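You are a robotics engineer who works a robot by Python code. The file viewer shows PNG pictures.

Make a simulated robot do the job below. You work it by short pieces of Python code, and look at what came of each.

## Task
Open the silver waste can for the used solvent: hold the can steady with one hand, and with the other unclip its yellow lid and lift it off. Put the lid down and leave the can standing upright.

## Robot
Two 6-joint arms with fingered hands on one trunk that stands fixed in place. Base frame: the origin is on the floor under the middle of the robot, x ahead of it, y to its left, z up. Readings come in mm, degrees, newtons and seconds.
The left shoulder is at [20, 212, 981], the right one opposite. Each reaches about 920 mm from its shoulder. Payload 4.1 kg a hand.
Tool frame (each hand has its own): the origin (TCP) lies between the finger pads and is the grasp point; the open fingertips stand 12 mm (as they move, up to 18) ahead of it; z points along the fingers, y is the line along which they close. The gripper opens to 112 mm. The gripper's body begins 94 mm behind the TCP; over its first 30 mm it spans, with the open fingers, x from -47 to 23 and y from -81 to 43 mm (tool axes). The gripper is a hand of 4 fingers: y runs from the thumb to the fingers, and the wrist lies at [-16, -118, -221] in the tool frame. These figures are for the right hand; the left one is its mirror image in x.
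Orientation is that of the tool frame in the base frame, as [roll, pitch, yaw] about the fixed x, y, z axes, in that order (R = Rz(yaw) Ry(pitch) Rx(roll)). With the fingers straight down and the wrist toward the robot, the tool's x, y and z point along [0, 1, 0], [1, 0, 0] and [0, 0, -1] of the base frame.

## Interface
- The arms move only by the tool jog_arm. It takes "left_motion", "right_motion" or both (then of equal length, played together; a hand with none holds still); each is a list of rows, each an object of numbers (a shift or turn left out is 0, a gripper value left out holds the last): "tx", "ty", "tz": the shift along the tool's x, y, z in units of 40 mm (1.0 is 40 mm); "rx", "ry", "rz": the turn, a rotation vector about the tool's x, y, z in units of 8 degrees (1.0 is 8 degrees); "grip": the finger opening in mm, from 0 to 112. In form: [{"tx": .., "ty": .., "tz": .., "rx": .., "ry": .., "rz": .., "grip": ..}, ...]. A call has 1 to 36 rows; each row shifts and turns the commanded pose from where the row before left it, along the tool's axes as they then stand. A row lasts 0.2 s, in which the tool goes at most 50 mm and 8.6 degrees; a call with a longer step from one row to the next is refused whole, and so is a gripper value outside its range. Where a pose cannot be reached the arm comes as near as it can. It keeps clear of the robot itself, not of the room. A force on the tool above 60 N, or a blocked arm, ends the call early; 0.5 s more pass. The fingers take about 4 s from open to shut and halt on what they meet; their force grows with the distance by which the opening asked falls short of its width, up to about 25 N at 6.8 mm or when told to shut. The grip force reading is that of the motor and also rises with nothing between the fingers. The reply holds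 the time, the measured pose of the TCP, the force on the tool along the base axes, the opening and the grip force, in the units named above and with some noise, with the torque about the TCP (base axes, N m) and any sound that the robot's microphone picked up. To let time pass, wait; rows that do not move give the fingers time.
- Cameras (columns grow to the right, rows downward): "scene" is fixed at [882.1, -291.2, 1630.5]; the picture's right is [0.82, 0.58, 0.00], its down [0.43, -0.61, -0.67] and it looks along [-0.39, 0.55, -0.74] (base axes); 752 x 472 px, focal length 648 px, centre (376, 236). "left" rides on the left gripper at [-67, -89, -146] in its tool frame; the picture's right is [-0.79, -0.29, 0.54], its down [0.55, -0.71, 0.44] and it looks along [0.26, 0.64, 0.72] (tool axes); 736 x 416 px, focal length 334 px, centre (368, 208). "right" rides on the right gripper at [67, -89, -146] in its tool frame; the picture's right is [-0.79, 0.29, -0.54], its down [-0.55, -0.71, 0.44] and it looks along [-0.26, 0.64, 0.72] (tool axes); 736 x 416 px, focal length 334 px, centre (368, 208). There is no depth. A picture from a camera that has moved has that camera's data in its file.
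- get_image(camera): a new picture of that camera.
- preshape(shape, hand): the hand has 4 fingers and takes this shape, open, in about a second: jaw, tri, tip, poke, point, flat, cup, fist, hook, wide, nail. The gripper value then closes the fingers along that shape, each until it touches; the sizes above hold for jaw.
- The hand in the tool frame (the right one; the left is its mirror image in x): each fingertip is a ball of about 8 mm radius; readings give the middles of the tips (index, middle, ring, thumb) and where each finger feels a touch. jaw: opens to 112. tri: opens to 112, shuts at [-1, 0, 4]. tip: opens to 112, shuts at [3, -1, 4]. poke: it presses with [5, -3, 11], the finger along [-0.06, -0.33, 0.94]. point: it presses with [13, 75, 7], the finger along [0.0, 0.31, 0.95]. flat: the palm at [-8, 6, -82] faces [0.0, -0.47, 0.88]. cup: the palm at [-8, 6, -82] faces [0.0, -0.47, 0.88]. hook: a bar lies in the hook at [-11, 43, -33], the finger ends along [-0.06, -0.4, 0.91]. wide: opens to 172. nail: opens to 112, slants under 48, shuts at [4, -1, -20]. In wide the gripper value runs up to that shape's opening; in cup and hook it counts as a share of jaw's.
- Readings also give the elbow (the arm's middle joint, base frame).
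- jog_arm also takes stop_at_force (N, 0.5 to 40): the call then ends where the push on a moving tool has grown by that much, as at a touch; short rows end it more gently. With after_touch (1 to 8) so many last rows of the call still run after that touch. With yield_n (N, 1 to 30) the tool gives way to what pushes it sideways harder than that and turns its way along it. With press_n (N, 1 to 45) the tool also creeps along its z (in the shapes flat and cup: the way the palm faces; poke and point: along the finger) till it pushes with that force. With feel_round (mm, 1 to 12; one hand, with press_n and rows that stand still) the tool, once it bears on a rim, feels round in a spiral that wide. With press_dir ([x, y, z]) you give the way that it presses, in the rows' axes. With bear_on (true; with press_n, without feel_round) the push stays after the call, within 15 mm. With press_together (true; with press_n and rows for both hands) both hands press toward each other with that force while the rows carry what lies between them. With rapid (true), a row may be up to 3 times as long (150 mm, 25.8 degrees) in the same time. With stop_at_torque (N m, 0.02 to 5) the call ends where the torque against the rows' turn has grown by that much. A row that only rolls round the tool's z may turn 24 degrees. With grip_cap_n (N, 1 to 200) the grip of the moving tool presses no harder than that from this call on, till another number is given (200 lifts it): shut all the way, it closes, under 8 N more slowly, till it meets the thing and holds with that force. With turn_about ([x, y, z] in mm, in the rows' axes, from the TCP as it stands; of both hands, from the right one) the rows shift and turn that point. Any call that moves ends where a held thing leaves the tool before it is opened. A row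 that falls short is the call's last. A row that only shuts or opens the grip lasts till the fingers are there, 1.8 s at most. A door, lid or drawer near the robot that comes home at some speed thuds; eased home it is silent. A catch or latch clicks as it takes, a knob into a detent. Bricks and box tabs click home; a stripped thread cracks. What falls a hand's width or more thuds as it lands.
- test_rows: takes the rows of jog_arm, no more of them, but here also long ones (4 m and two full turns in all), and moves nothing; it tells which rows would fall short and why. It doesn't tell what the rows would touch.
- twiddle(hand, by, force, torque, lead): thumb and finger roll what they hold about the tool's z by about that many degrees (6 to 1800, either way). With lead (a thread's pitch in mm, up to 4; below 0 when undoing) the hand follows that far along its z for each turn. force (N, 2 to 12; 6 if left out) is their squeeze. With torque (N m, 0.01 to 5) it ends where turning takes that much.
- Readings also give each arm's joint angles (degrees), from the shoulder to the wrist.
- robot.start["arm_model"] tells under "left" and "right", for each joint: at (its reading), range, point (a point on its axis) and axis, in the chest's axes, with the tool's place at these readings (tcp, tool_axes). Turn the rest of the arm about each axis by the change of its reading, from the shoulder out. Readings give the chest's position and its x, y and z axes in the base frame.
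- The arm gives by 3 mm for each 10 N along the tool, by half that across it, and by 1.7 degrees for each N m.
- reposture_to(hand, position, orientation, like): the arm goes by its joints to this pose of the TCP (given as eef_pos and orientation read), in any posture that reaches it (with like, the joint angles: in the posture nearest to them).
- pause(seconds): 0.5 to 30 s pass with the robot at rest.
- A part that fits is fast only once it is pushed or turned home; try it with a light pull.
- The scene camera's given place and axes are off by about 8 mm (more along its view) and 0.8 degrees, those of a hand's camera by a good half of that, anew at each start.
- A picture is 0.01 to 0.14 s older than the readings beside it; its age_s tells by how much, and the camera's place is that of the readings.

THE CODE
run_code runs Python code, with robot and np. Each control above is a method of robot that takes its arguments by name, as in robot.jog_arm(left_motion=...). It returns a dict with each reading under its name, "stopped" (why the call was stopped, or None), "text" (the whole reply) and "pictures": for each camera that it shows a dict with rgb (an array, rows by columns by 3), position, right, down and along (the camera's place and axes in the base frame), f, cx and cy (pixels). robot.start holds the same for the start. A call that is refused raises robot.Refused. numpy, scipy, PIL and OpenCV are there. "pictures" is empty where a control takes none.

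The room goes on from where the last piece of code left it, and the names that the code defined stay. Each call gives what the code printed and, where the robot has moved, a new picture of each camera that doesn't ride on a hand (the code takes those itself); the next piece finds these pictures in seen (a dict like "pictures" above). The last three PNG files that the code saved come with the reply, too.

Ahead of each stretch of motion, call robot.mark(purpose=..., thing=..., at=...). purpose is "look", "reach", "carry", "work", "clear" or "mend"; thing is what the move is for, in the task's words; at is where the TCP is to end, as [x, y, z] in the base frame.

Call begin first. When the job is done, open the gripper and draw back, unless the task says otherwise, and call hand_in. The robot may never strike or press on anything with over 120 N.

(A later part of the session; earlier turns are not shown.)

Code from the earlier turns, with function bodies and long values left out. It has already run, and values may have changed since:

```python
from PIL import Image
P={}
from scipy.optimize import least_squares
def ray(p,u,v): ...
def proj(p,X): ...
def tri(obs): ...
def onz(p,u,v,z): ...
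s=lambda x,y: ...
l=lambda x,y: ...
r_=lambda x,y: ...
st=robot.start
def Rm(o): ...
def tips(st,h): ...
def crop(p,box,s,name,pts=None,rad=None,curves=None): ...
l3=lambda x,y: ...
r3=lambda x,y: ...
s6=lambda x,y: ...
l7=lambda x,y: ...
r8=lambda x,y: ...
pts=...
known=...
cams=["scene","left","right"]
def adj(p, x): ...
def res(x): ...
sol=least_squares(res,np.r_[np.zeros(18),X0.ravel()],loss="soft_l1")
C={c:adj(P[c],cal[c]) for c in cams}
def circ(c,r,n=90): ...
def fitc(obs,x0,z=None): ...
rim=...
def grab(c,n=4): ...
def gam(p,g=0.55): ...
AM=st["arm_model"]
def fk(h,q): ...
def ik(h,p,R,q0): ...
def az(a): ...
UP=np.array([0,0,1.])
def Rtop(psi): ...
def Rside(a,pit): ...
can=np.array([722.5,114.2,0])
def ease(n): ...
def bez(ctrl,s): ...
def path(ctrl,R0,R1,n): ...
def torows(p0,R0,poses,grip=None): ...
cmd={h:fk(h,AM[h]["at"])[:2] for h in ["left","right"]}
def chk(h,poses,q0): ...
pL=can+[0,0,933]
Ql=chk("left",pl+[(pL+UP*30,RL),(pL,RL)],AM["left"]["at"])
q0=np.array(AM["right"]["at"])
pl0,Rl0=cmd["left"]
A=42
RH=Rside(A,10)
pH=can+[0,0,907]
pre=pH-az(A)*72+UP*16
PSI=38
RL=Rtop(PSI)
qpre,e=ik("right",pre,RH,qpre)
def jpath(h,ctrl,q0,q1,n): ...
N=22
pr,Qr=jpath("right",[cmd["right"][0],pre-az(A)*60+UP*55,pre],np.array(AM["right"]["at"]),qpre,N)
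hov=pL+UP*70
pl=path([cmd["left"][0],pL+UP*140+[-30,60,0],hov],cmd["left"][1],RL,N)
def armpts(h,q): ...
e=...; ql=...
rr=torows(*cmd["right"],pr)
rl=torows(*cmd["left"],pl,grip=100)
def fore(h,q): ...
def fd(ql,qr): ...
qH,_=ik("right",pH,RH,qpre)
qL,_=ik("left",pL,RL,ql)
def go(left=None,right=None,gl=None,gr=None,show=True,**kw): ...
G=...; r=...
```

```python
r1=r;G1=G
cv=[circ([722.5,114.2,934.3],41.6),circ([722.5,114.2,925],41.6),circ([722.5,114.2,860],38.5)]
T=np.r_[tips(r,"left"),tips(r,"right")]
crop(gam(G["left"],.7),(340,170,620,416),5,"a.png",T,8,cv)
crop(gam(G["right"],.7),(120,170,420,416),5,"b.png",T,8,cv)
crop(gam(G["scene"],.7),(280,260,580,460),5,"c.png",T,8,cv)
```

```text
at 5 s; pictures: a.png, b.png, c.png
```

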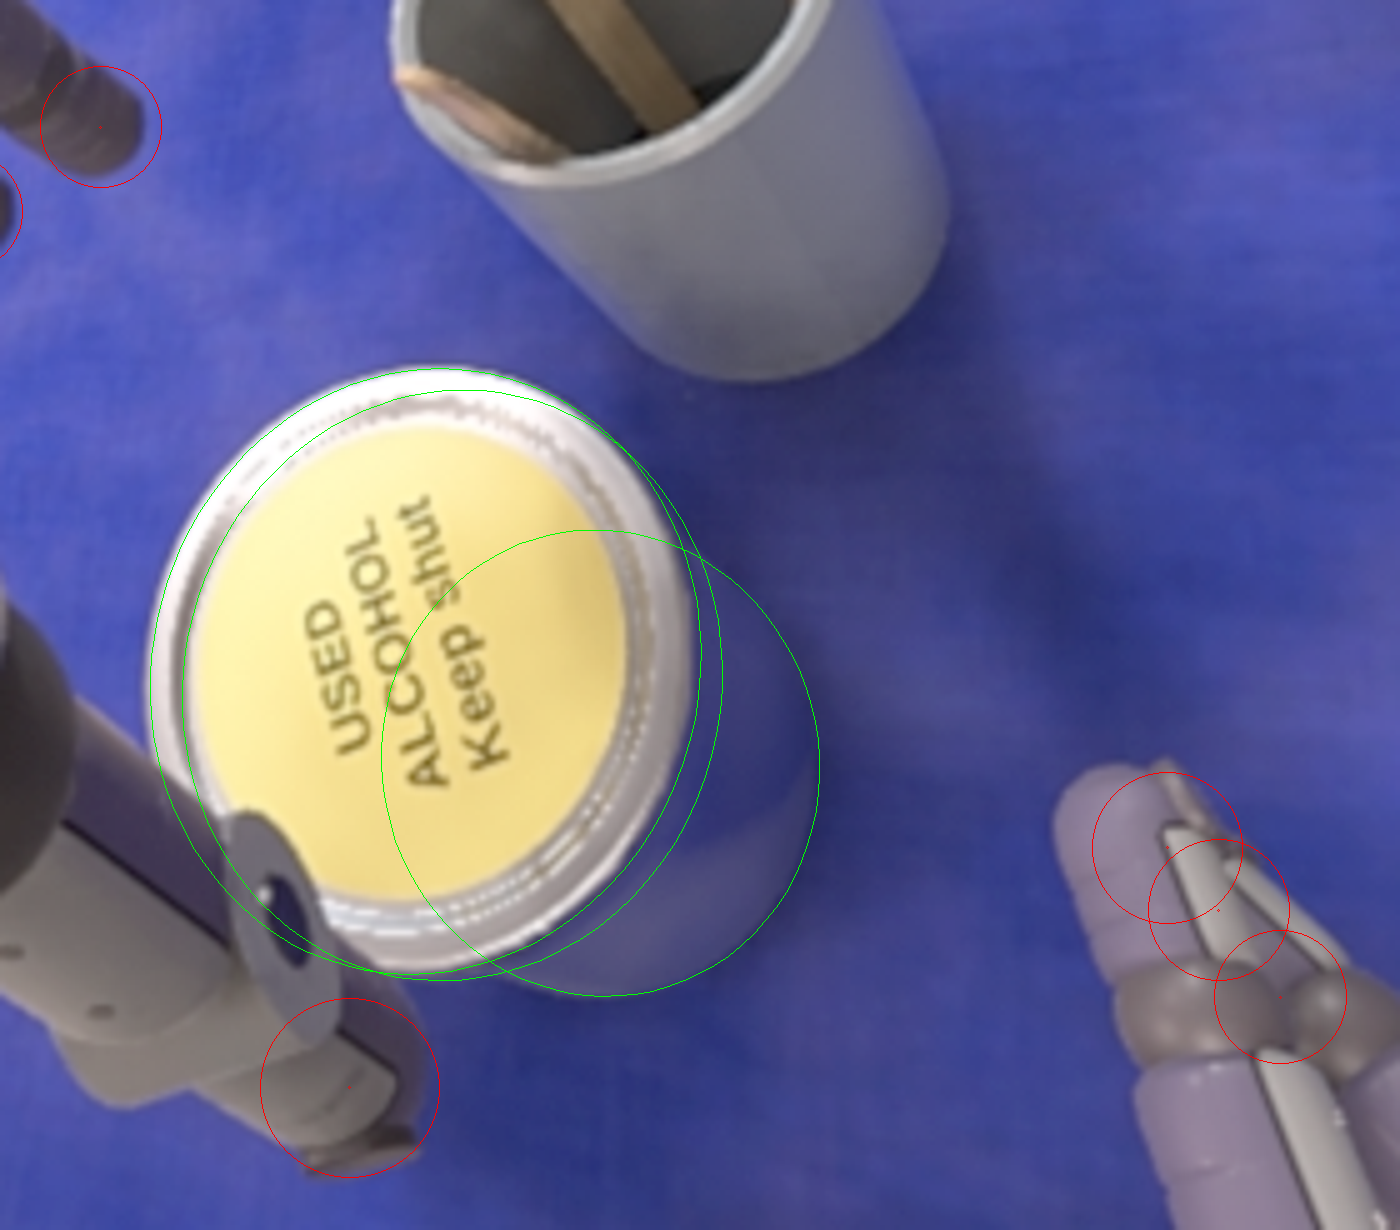

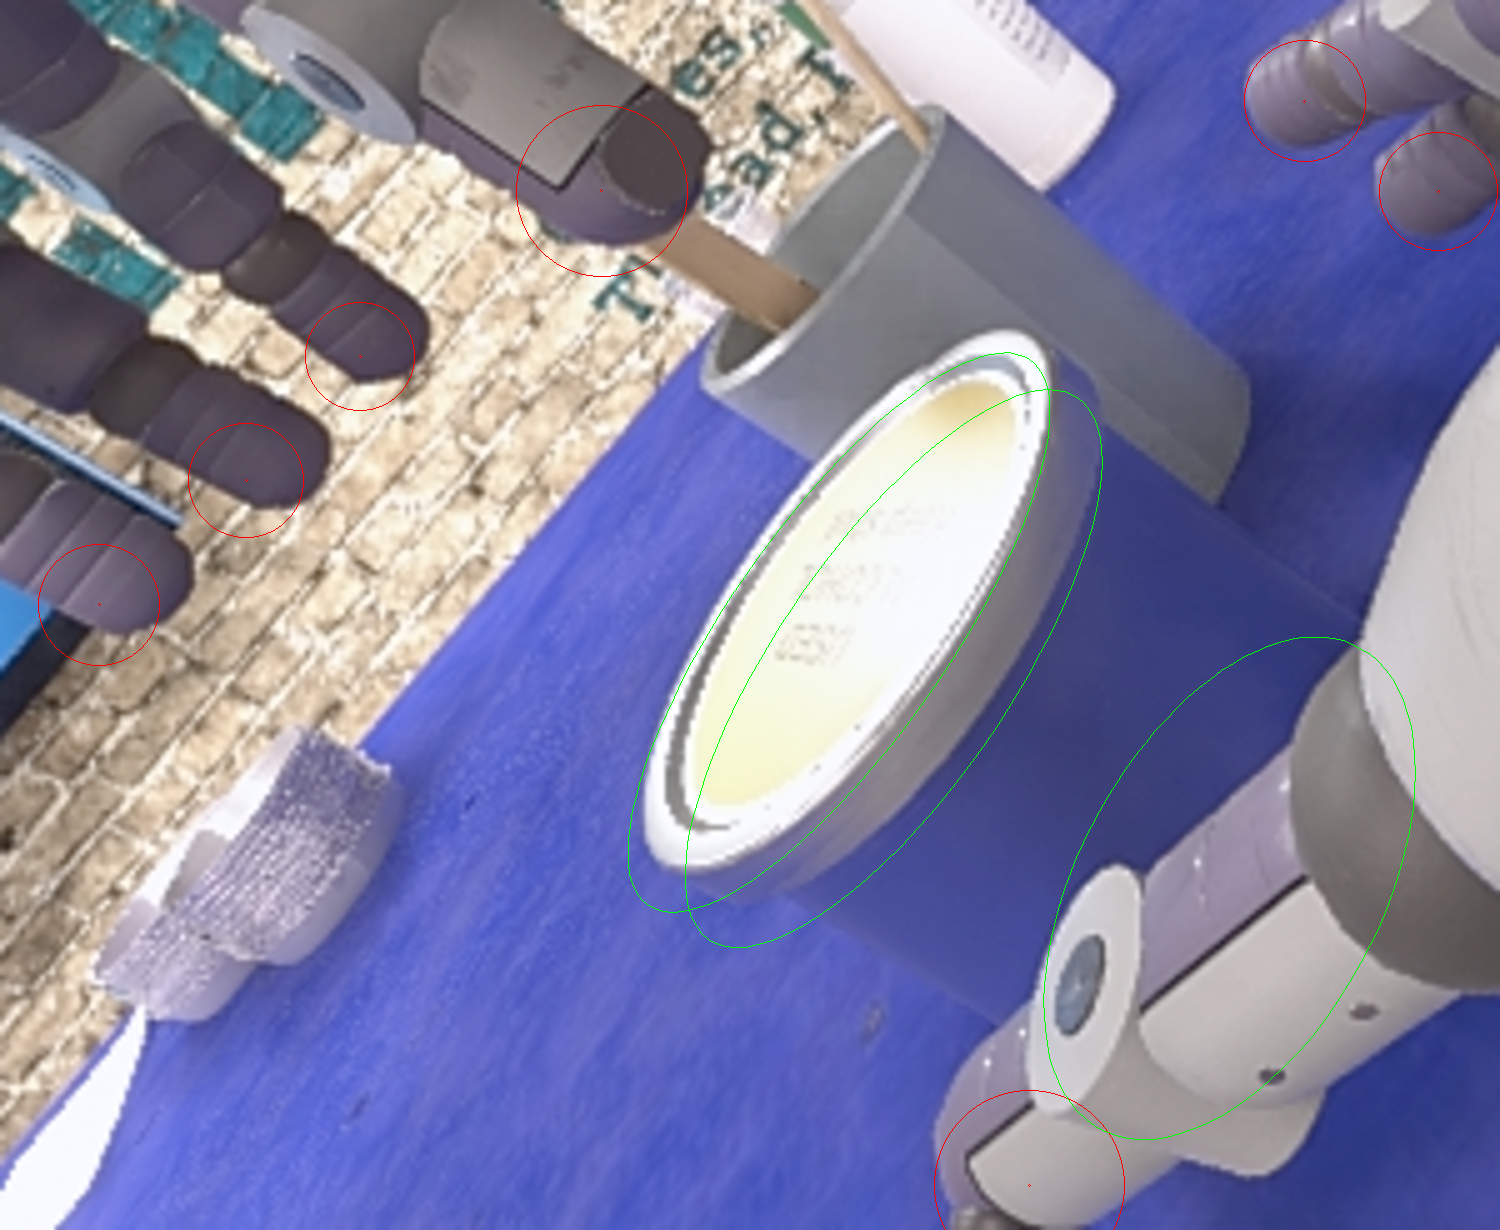

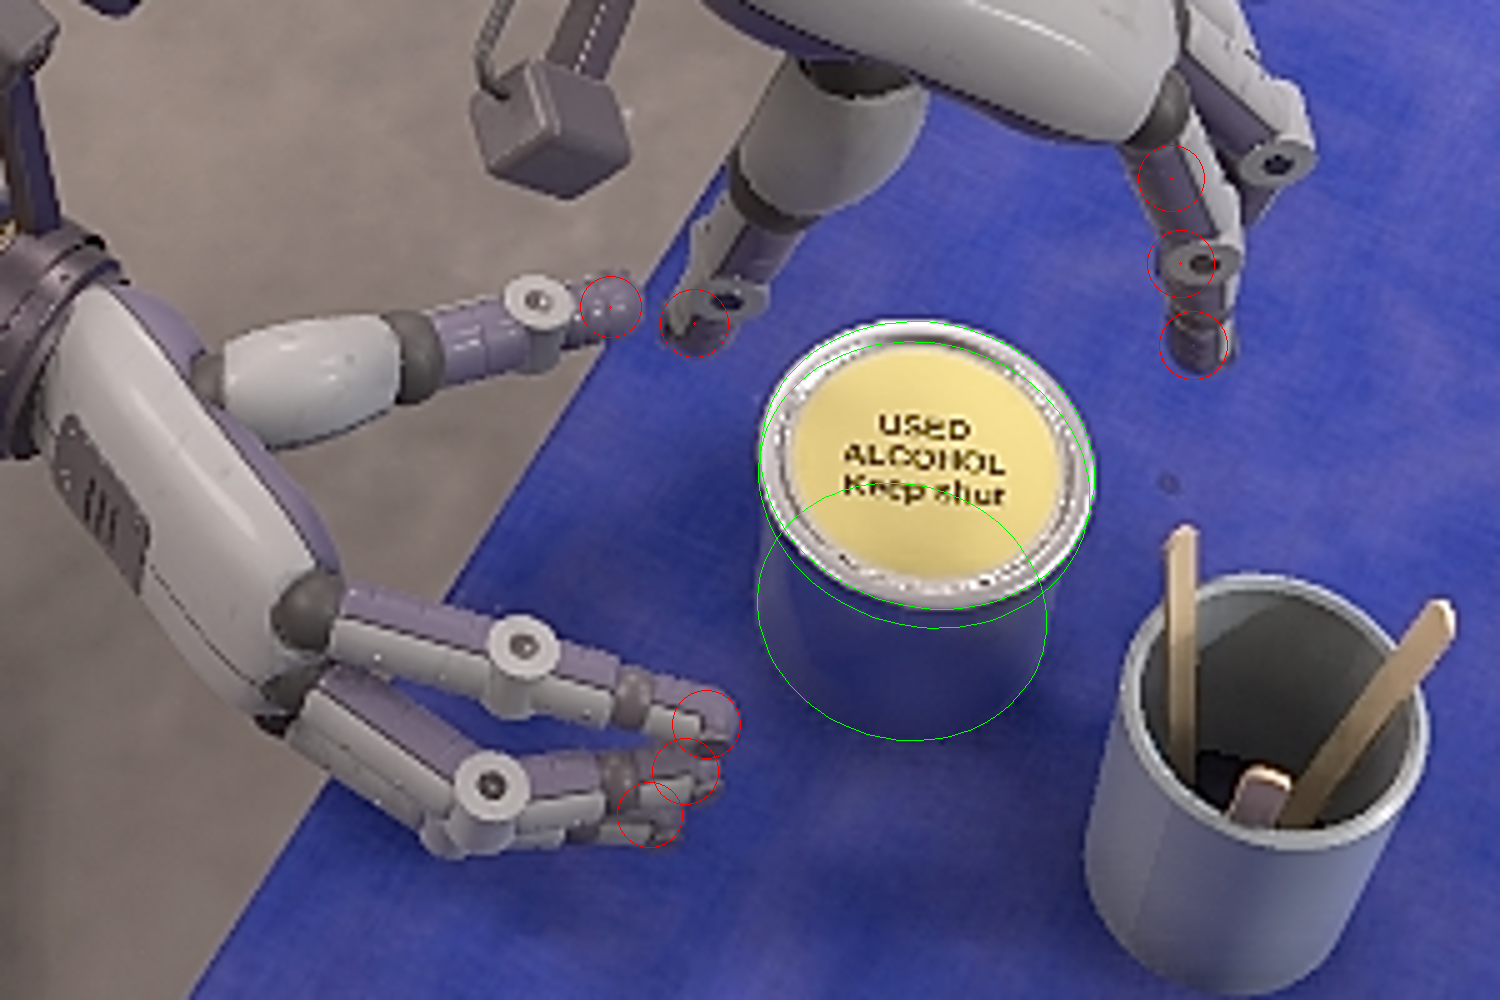

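```python
def raw(c,n=4):
    ps=[robot.get_image(camera=c)["pictures"][c] for _ in range(n)]
    p=dict(ps[-1])
    for k in ["position","right","down","along"]: p[k]=np.mean([q[k] for q in ps],0)
    return p
V=dict(P);V["left1"]=raw("left");V["right1"]=raw("right")
print(V["left1"]["position"],V["right1"]["position"])
l2=lambda x,y:("left1",x/2,y/2); r2=lambda x,y:("right1",x/2,y/2)
l5=lambda x,y:("left1",340+x/5,170+y/5); r5=lambda x,y:("right1",120+x/5,170+y/5); s5=lambda x,y:("scene",280+x/5,260+y/5)
pts2={k:list(v) for k,v in pts.items()}
pts2["t6"]=pts2["t6"][:2]
pts2["sA"]+=[l2(841,241)];pts2["sB"]+=[l2(845,372)];pts2["sC"]+=[l2(991,241),r2(565,341)];pts2["t5"]+=[r5(873,1020)]
names=list(pts2)
known2=known+[(tips(r1,"right")[0],*l5(1124,830)),(tips(r1,"left")[0],*r5(378,330)),(tips(r1,"left")[1],*r5(275,453)),(tips(r1,"left")[2],*r5(133,575)),(tips(r1,"left")[3],*r5(612,165)),
(tips(r1,"right")[0],*s5(708,719)),(tips(r1,"right")[3],*s5(611,305)),(tips(r1,"left")[3],*s5(700,316)),(tips(r1,"left")[0],*s5(1198,342))]
rim2=rim[:8]+[l5(145,680),l5(430,365),l5(697,660),l5(410,970),l5(230,460),l5(600,420),l5(620,870)]+[r5(1005,331),r5(643,820),r5(690,871),r5(1052,385),r5(810,460),r5(925,700),r5(720,600)]
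X0=np.array([tri([(V[c],u,v) for c,u,v in pts2[n]])[0] for n in names])
def res2(x):
    C={c:adj(V[c],x[6*cams.index(c.rstrip("1")):][:6]) for c in V}
    X=x[22:].reshape(-1,3);o=[]
    o+=list(x[:6]/[5,5,10,.5,.5,.5])+list(x[6:12]/[3,3,4,.35,.35,.35])+list(x[12:18]/[3,3,4,.35,.35,.35])
    for n,Xi in zip(names,X):
        for c,u,v in pts2[n]: o+=list((proj(C[c],Xi)[0]-[u,v])/0.7)
    for Xi,c,u,v in known2: o+=list((proj(C[c],Xi)[0]-[u,v])/1.5)
    for c,u,v in rim2:
        o.append((np.linalg.norm(onz(C[c],u,v,x[21])[:2]-x[18:20])-x[20])/0.7)
    zt=np.array([Xi[2] for n,Xi in zip(names,X) if n[0]=="t"]);o+=list((zt-zt.mean())/0.5)
    zt=np.array([Xi[2] for n,Xi in zip(names,X) if n[:4]=="stud"]);o+=list((zt-zt.mean())/0.5)
    return np.array(o)
so2=least_squares(res2,np.r_[sol.x[:18],722.5,114.2,41.6,934,X0.ravel()],loss="soft_l1")
print(so2.x[:18].reshape(3,6).round(2),so2.x[18:22].round(1),so2.cost)
for n,X in zip(names,so2.x[22:].reshape(-1,3)):print(n,X.round(1))
print(so2.fun.round(1))
cal={c:so2.x[6*i:6*i+6] for i,c in enumerate(cams)}
G={c:grab(c,3) for c in cams}
cx,cy,rl_,zl=so2.x[18:22]
cv=[circ([cx,cy,zl],rl_),circ([cx,cy,zl-8],rl_),circ([cx,cy,860],38.5)]
crop(gam(G["left"],.7),(340,200,620,416),5,"a.png",T,8,cv)
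crop(gam(G["right"],.7),(230,220,400,390),7,"b.png",T,8,cv)
```

```text
[ 691.7    5.7 1150.4] [ 511.5   42.1 1015. ]
[[  0.4    2.79 -12.56  -0.18  -0.67   0.35]
 [  2.08   1.43  -6.17  -0.11  -0.09   0.26]
 [ -1.77   0.73  -7.72  -0.26   0.03  -0.23]] [721.7 113.   41.8 935.3] 46.37915685191581
stud0 [614.5  72.9 831.2]
stud1 [600.8 192.  831.2]
stud2 [588.  311.7 831.2]
a [619.   28.6 732.2]
c [601.7 165.2 707.8]
d [599.7 197.1 744.2]
e [625.1 -40.4 736.8]
t1 [697.1 358.7 859.3]
t2 [655.  146.  859.1]
t3 [623.3  48.5 859.3]
t4 [634.4  50.9 859.2]
t5 [762.6 188.5 859.4]
t6 [895.3 190.8 859.2]
sA [847.1 121.3 976.1]
sB [789.3 105.4 976.8]
sC [834.5  63.2 976.2]
lid [721.1 113.1 932.9]
[ 0.1  0.6 -1.3 -0.4 -1.3  0.7  0.7  0.5 -1.5 -0.3 -0.3  0.8 -0.6  0.2 -1.9 -0.7  0.1 -0.7 -0.   0.1  0.1 -0.  -0.   0.1  0.1  0.   0.1  0.   0.  -0.1  0.
  0.1  0.1 -0.1 -0.  -0.1 -0.   0.  -0.  -0.  -0.   0.  -0.  -0.1 -0.1  0.1 -0.   0.7  0.4 -0.1  0.6  0.1  0.  -1.4 -0.1  0.2  0.3  0.1  0.3  0.1  0.  -0.8
  0.2 -1.3  0.2  0.4  0.2  1.  -0.1 -0.7 -0.7  0.2 -0.1  0.5  0.4  0.2 -0.1  0.5 -0.8 -0.3 -0.9 -0.7 -0.7  0.4 -0.2 -0.2  0.8 -0.4  2.7  0.1 -0.3 -0.4 -1.
 -0.1  1.4  2.  -2.6 -0.3 -0.7 -0.2 -0.9  0.4  4.6  0.2  0.1 -0.4  0.1  0.2 -0.3 -0.8  0.2 -0.1  0.5 -0.4  0.4  0.5 -0.3 -0.5 -1.5 -0.2 -0.7 -0.8 -0.8 -1.5
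  2.3  0.2  0.1  1.2 -0.8  0.8 -0.7  0.5  2.2  1.4  0.4  0.6  0.4  0.2 -0.2  0.8 -0.1  0.2 -0.4  0.1  0.4  0.  -1.6 -2.2 -1.1 -0.9  0.3 -0.2  0.6  0.4  0.2
  1.1  1.2 -1.  -0.2  0.3 -1.3  6.8  5.5 -0.1  0.  -0.2  0.1 -0.1  0.3 -0.   0.   0.  -0. ]
at 5 s; pictures: a.png, b.png
```

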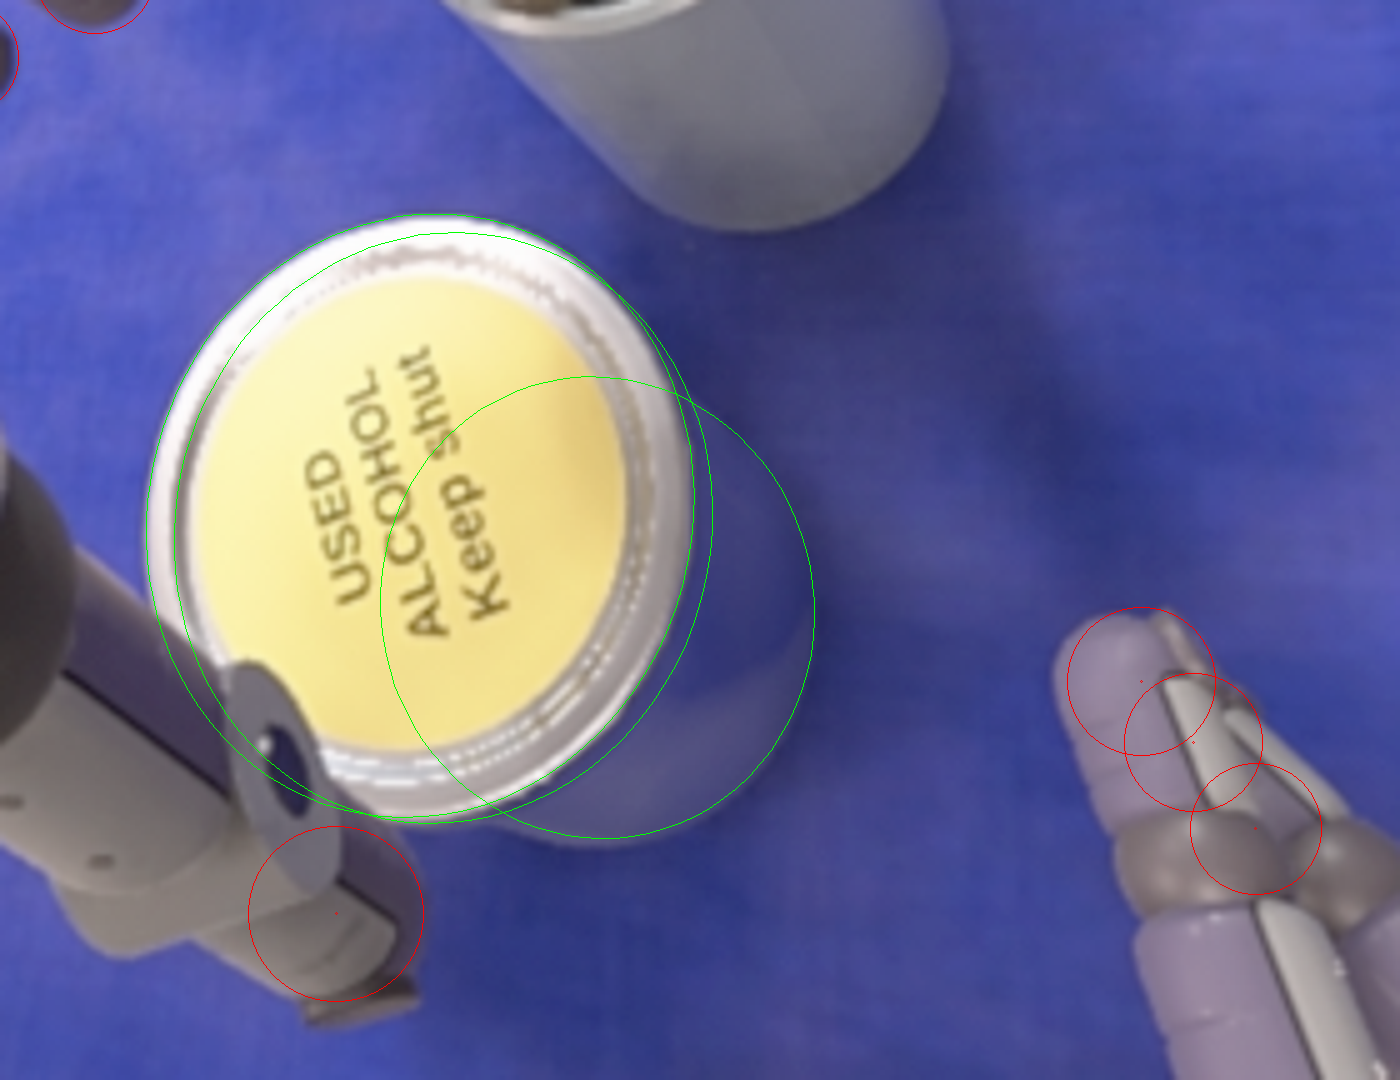

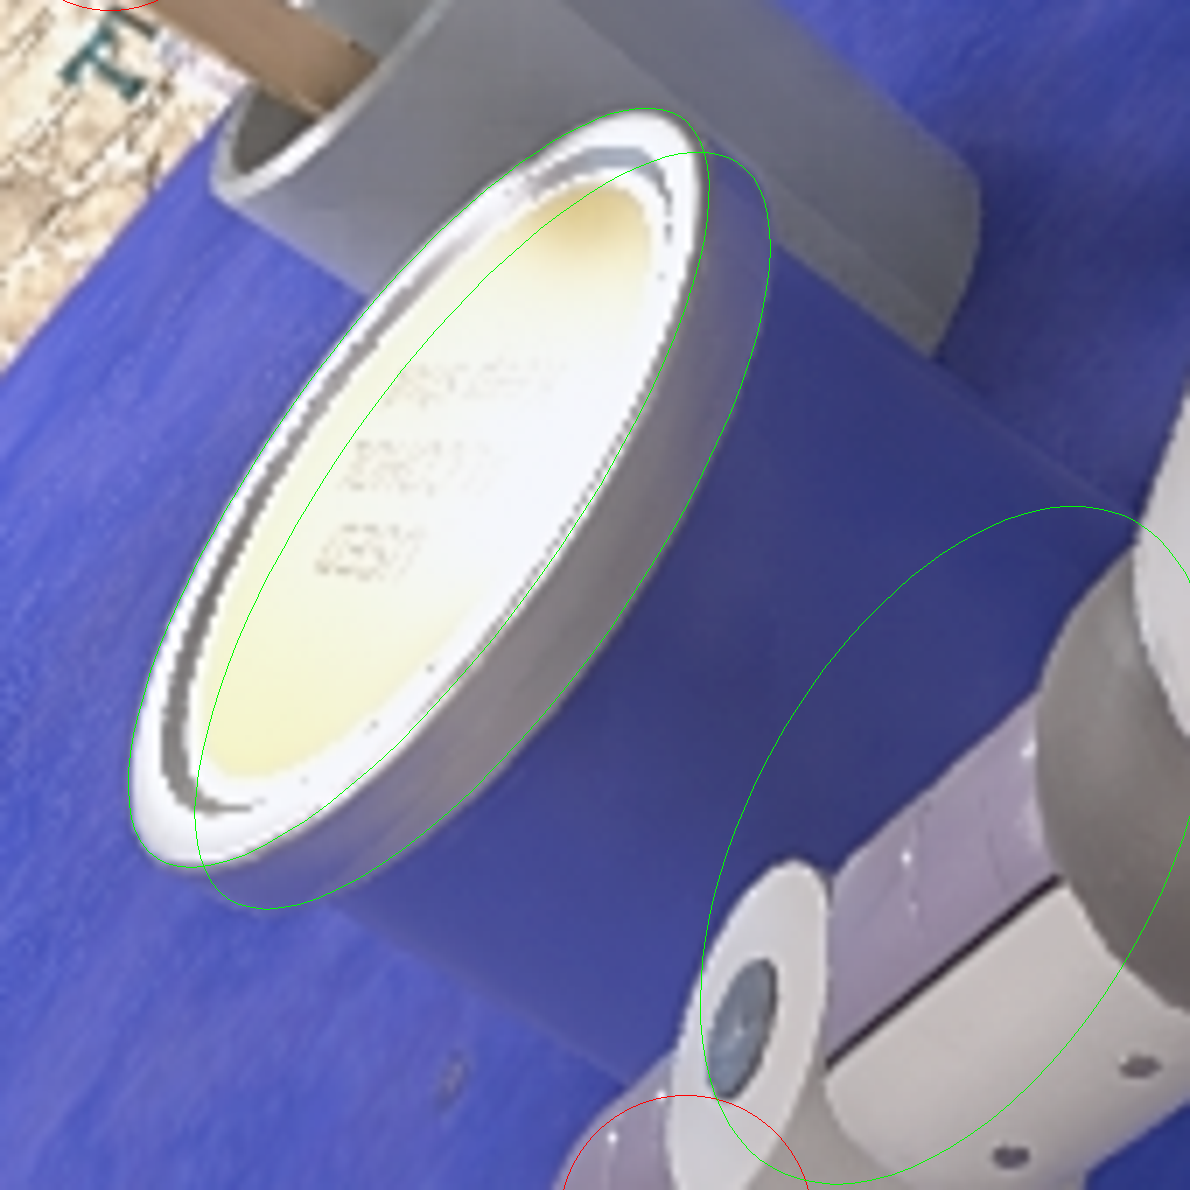

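```python
can=np.array([721.8,113.2,0])
A=40;RH=Rside(A,10);pH=can+[0,0.5,906]
robot.mark(purpose="reach",thing="silver waste can",at=[float(v) for v in pH])
ps=path([cmd["right"][0],pH-az(A)*30+UP*2,pH],cmd["right"][1],RH,8)
g=list(np.r_[112,112,112,110,107,104,100,96])
r=go(right=ps+[ps[-1]]*3,gr=g+[0,0,0])
G={c:grab(c,3) for c in cams}
T=np.r_[tips(r,"left"),tips(r,"right")];print(T.round(1))
crop(gam(G["left"],.7),(340,170,620,416),4,"a.png",T,8,cv)
crop(gam(G["right"],.7),(120,100,520,416),3,"b.png",T,8,cv)
crop(gam(G["scene"],.7),(300,260,580,460),5,"c.png",T,8,cv)
```

```text
None
clock: 9.2
left_eef_pos: [721.0, 113.8, 1002.7]
left_orientation: [180.0, 0.1, 128.0]
left_ft_force: [0.4, 0.2, -0.6]
left_mean force: [0.22, -0.15, -0.38]
left_torque: [-0.02, -0.01, 0.0]
left_finger_gap: 102.2
left_gripper_force: 0.0
left_shape: jaw
left_fingertips: [[-11.3, 56.9, 5.2], [11.2, 58.0, 4.0], [33.3, 59.3, -0.2], [0.6, -59.2, 4.5]]
left_joint angles: [-24.6, 63.4, 0.0, 35.5, -52.3, 74.4, 68.8]
left_elbow: [336.7, 123.6, 1154.4]
right_eef_pos: [721.8, 114.4, 905.4]
right_orientation: [179.7, -80.1, 40.4]
right_ft_force: [-0.2, -0.4, -0.5]
right_mean force: [0.19, -0.06, -0.2]
right_torque: [-0.02, -0.05, 0.0]
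right_finger_gap: 66.1
right_gripper_force: 24.9
right_shape: jaw
right_fingertips: [[9.6, 43.9, 4.4], [-10.3, 43.8, 4.0], [-32.2, 43.9, -1.0], [0.6, -42.0, 3.0]]
right_touch: [[10.2, 39.1, 4.0], [-11.8, 39.3, 4.3], [-32.0, 37.7, -0.1], [0.5, -37.9, 2.8]]
right_joint angles: [-32.8, 70.1, 0.0, 76.5, 41.3, -54.7, 42.2]
right_elbow: [324.8, -57.5, 1136.0]
right joints allow a turn about the tool's z of: [80.0, -260.0]
chest position: [0.4, 0.3, 981.0]
chest axes: [[1.0, 0.0, 0.0], [0.0, 1.0, 0.0], [0.0, 0.0, 1.0]]
[[ 772.8  139.9  997.5]
 [ 759.8  158.3  998.7]
 [ 747.2  176.5 1002.8]
 [ 674.    77.8  998.2]
 [ 754.7   84.7  914.1]
 [ 751.7   82.3  894.6]
 [ 745.1   76.6  873.9]
 [ 697.1  148.5  905.4]]
at 9 s; pictures: scene, a.png, b.png, c.png
```

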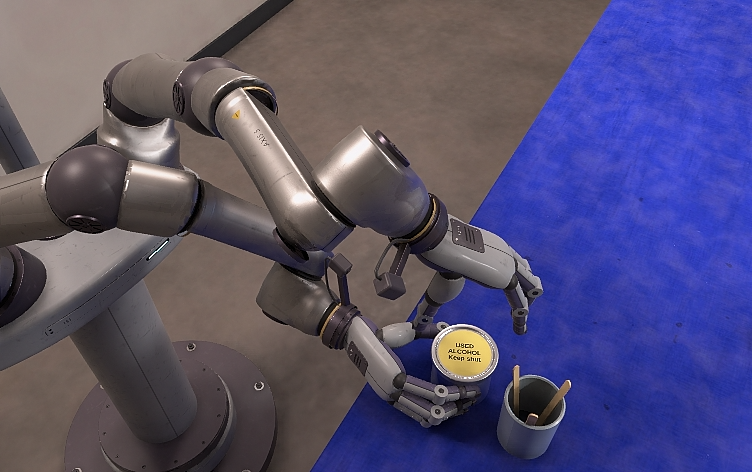

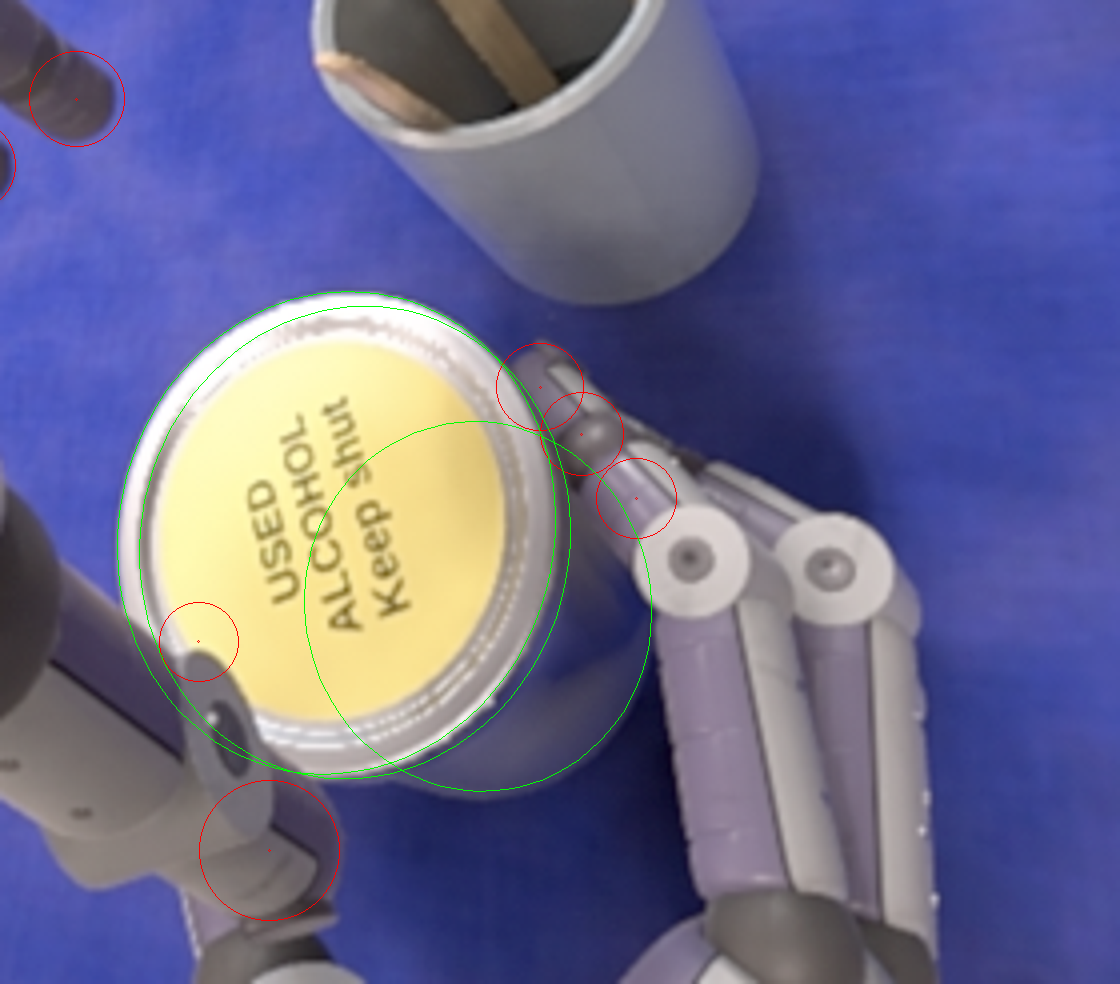

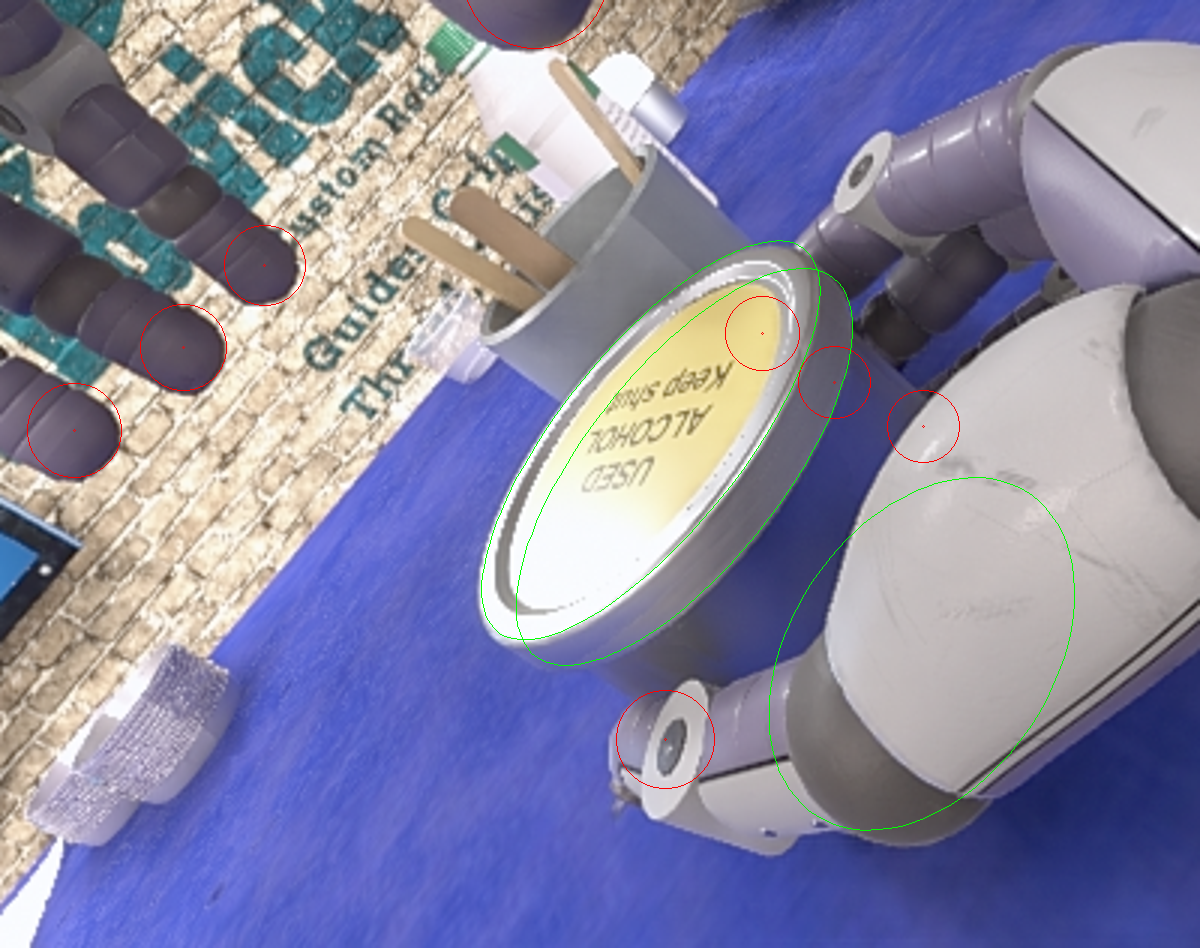

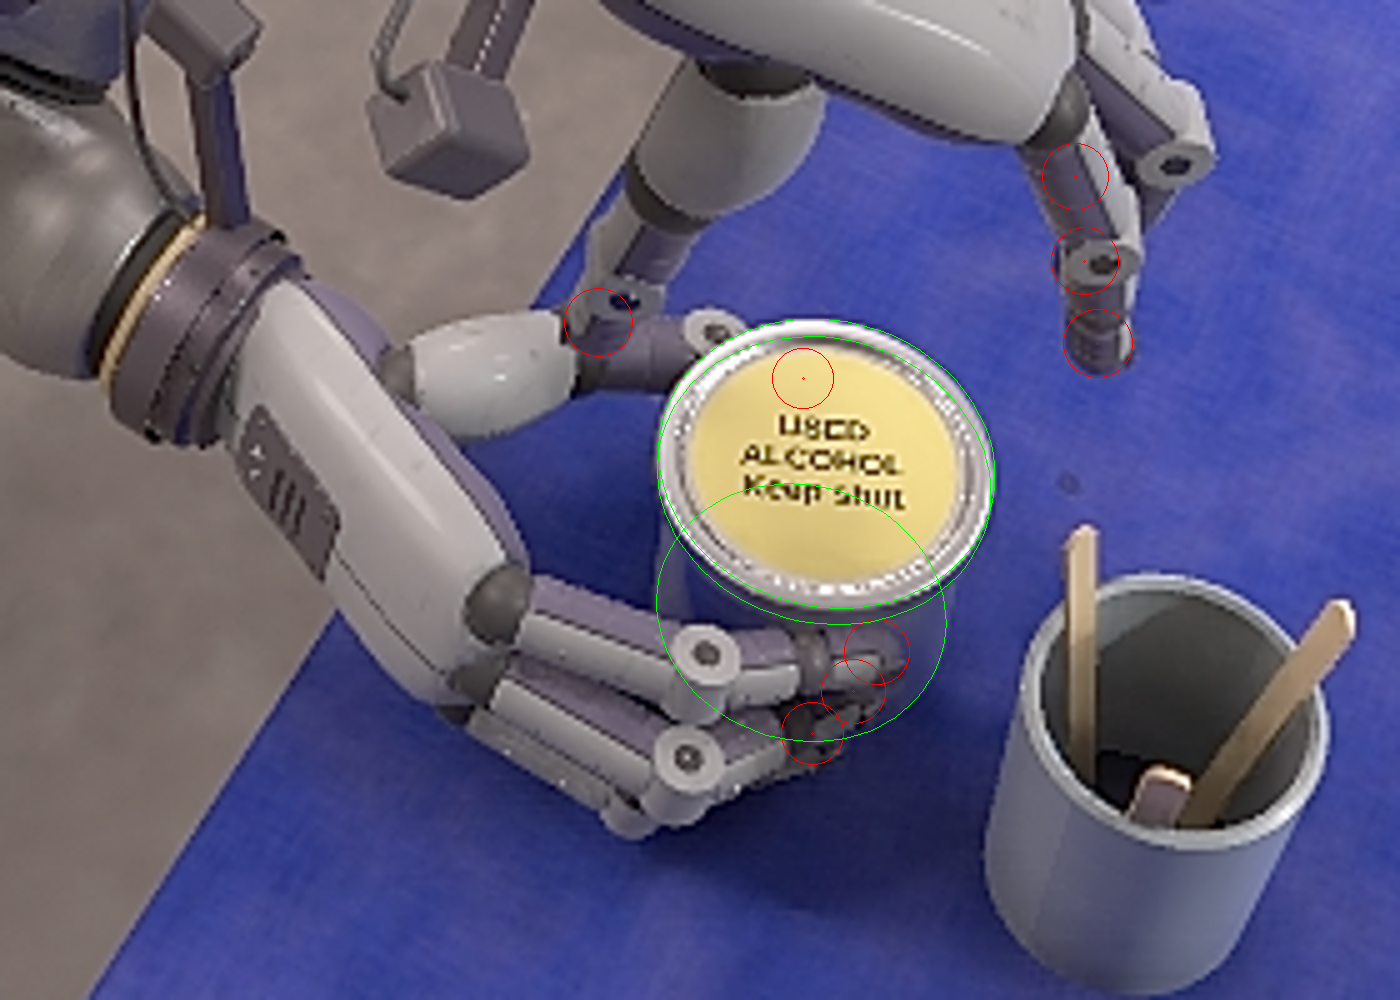

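```python
Rr_=Rm(r["right_orientation"]);pr_=np.array(r["right_eef_pos"])
for n,a,b in [("MCP",(590,355),(885,745)),("thenar",(485,372),(1030,540)),("base",(405,378),(1215,400)),("idxMCP",(503,605),(1095,130))]:
    X,e=tri([(G["scene"],300+a[0]/5,260+a[1]/5),(G["right"],120+b[0]/3,100+b[1]/3)])
    print(n,X.round(0),(Rr_.T@(X-pr_)).round(0),e,[round(np.linalg.norm(X-(can-az(ps_)*56+UP*max(928,X[2])))) for ps_ in (38,41,44)])
PSI=42;RL=Rtop(PSI);pL=can+UP*933
Tp=pL+np.array([[-11,55,5],[11,55,4],[33,56,0],[0,-56,4]])@RL.T;print(Tp.round(1))
crop(gam(G["right"],.7),(120,100,620,416),3,"b.png",Tp,8,cv)
crop(gam(G["scene"],.7),(300,260,580,460),5,"c.png",Tp,8,cv)
pd=path([cmd["left"][0],pL+UP*40,pL],cmd["left"][1],RL,8)
print(robot.test_rows(left_motion=torows(*cmd["left"],pd+[(pL+UP*30,RL),(pL+UP*50,RL)]))["text"])
q,_=ik("left",pL,RL,r["left_joint angles"]);print(q,fd(q,r["right_joint angles"]))
```

```text
MCP [649. 118. 914.] [ -1. -49. -54.] [array([ 0.1, -0.2]), array([ 0.8, -0.3])] [51, 53, 56]
thenar [635.  90. 929.] [  9. -37. -85.] [array([ 0.4, -0.3]), array([ 2.2, -0.8])] [44, 46, 49]
base [622.  72. 936.] [  12.  -32. -108.] [array([-0.1,  0. ]), array([-0.4,  0.1])] [57, 58, 60]
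idxMCP [677.  36. 929.] [  9.  31. -88.] [array([ 0.5, -0.2]), array([ 1.6, -0.7])] [43, 40, 38]
[[770.  141.8 928. ]
 [755.3 158.2 929. ]
 [741.3 175.2 933. ]
 [680.2  75.7 929. ]]
every row is in reach
left fingertips at the last pose, as now bent (base frame): [[771.0, 143.0, 978.0], [757.0, 160.0, 979.0], [743.0, 178.0, 983.0], [678.0, 74.0, 979.0]]
[-22.62402366  62.36100903   0.          51.94816016 -57.60078724  66.45007293  84.52958371] 126.03978115197151
at 9 s; pictures: scene, b.png, c.png
```

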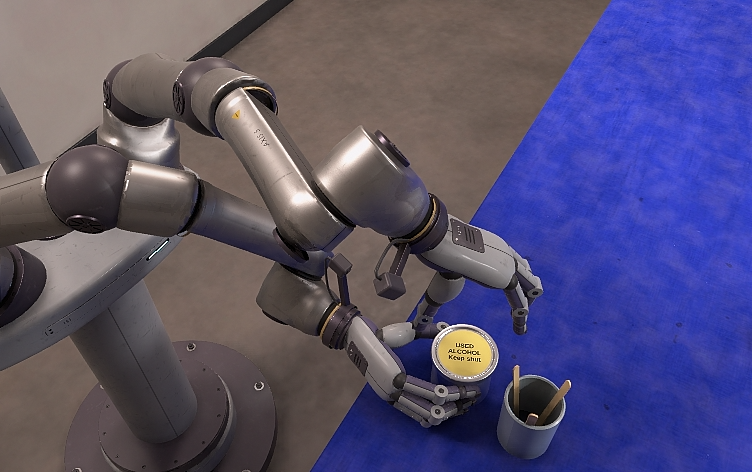

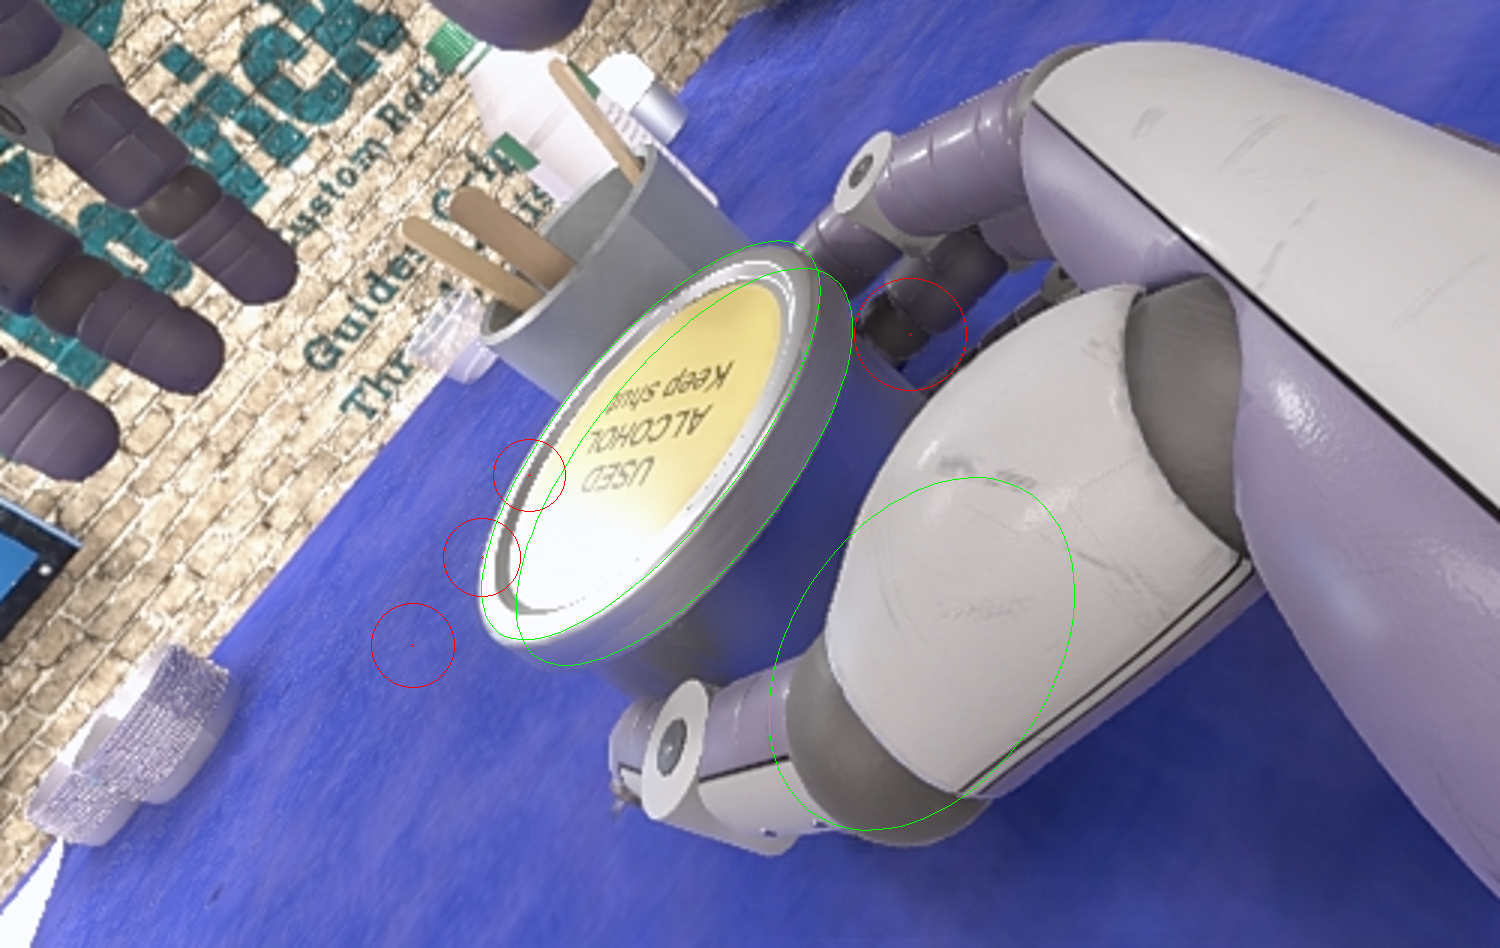

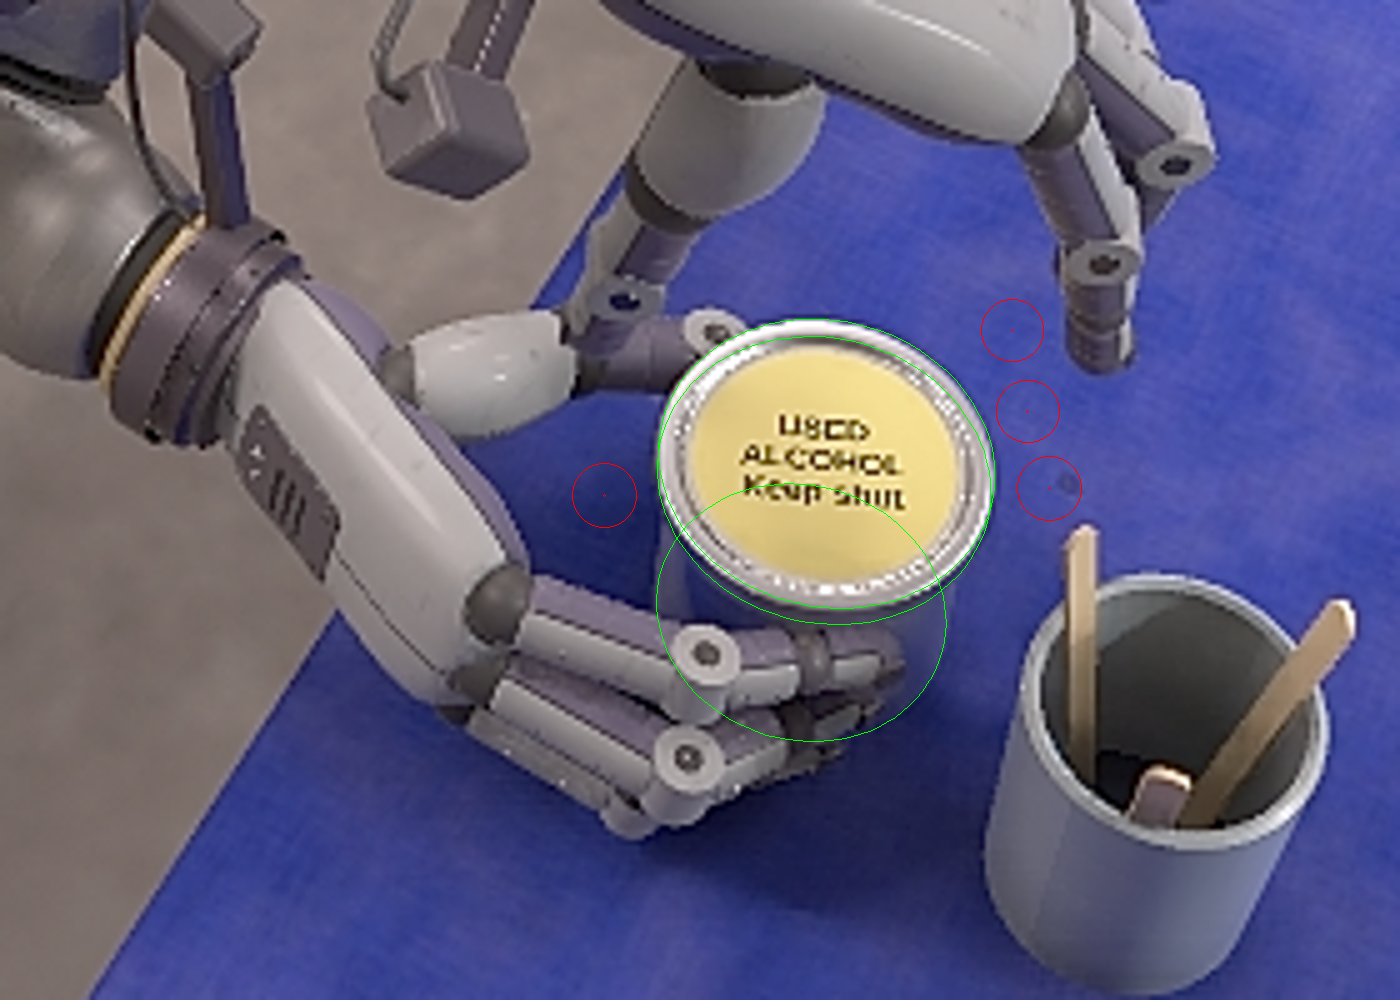

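```python
PSI=38;RL=Rtop(PSI);pL=np.array([723.3,113.6,933.2])
robot.mark(purpose="reach",thing="yellow lid",at=[721.8,113.2,933.0])
pd=path([cmd["left"][0],pL+UP*35,pL],cmd["left"][1],RL,8)
r=go(left=pd+[pd[-1]]*3,gl=[100]*8+[0,0,0])
def look(r,curves=None):
    global G
    G={c:grab(c,3) for c in cams}
    T=np.r_[tips(r,"left"),tips(r,"right")];print(T.round(1))
    crop(gam(G["left"],.7),(240,100,620,416),3,"a.png",None,8,curves)
    crop(gam(G["right"],.7),(160,80,520,416),3,"b.png",None,8,curves)
    crop(gam(G["scene"],.7),(300,220,600,460),4,"c.png",None,8,curves)
look(r,cv)
```

```text
None
clock: 13.0
left_eef_pos: [723.4, 113.2, 933.2]
left_orientation: [180.0, 0.1, 128.0]
left_ft_force: [-0.8, -1.0, -0.8]
left_mean force: [-0.55, -0.79, 0.22]
left_torque: [0.02, -0.02, 0.02]
left_finger_gap: 79.4
left_gripper_force: 25.3
left_shape: jaw
left_fingertips: [[-9.9, 44.8, 4.7], [10.6, 46.8, 4.2], [32.3, 41.3, -0.1], [-0.2, -48.4, 4.2]]
left_touch: [[-9.3, 41.2, 3.6], [11.1, 42.1, 4.1], -, [-0.8, -42.6, 3.2]]
left_joint angles: [-22.2, 60.7, 0.0, 55.0, -57.9, 62.8, 82.2]
left_elbow: [337.3, 144.2, 1166.8]
right_eef_pos: [721.8, 114.8, 905.4]
right_orientation: [179.8, -80.1, 40.4]
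right_ft_force: [-0.3, 0.4, 0.5]
right_mean force: [0.28, 1.06, -0.11]
right_torque: [-0.07, -0.03, 0.0]
right_finger_gap: 66.0
right_gripper_force: 25.4
right_shape: jaw
right_fingertips: [[9.6, 43.9, 4.4], [-10.4, 44.5, 5.5], [-32.2, 43.9, -1.0], [-1.1, -43.9, 2.9]]
right_touch: [[9.5, 38.3, 3.7], [-11.1, 37.8, 4.0], [-32.6, 38.4, 0.3], [-0.2, -38.4, 3.3]]
right_joint angles: [-32.9, 70.1, 0.0, 76.4, 41.3, -54.7, 42.2]
right_elbow: [324.8, -57.5, 1136.0]
left joints allow a turn about the tool's z of: [80.0, -10.0]
chest position: [0.4, 0.3, 981.0]
chest axes: [[1.0, 0.0, 0.0], [0.0, 1.0, 0.0], [0.0, 0.0, 1.0]]
[[764.8 133.  928.5]
 [753.8 150.4 929. ]
 [736.1 164.1 933.2]
 [685.4  83.2 929. ]
 [754.7  85.1 914.1]
 [753.3  83.2 894.2]
 [745.2  77.  873.9]
 [695.5 150.1 903.8]]
at 13 s; pictures: scene, a.png, b.png, c.png
```

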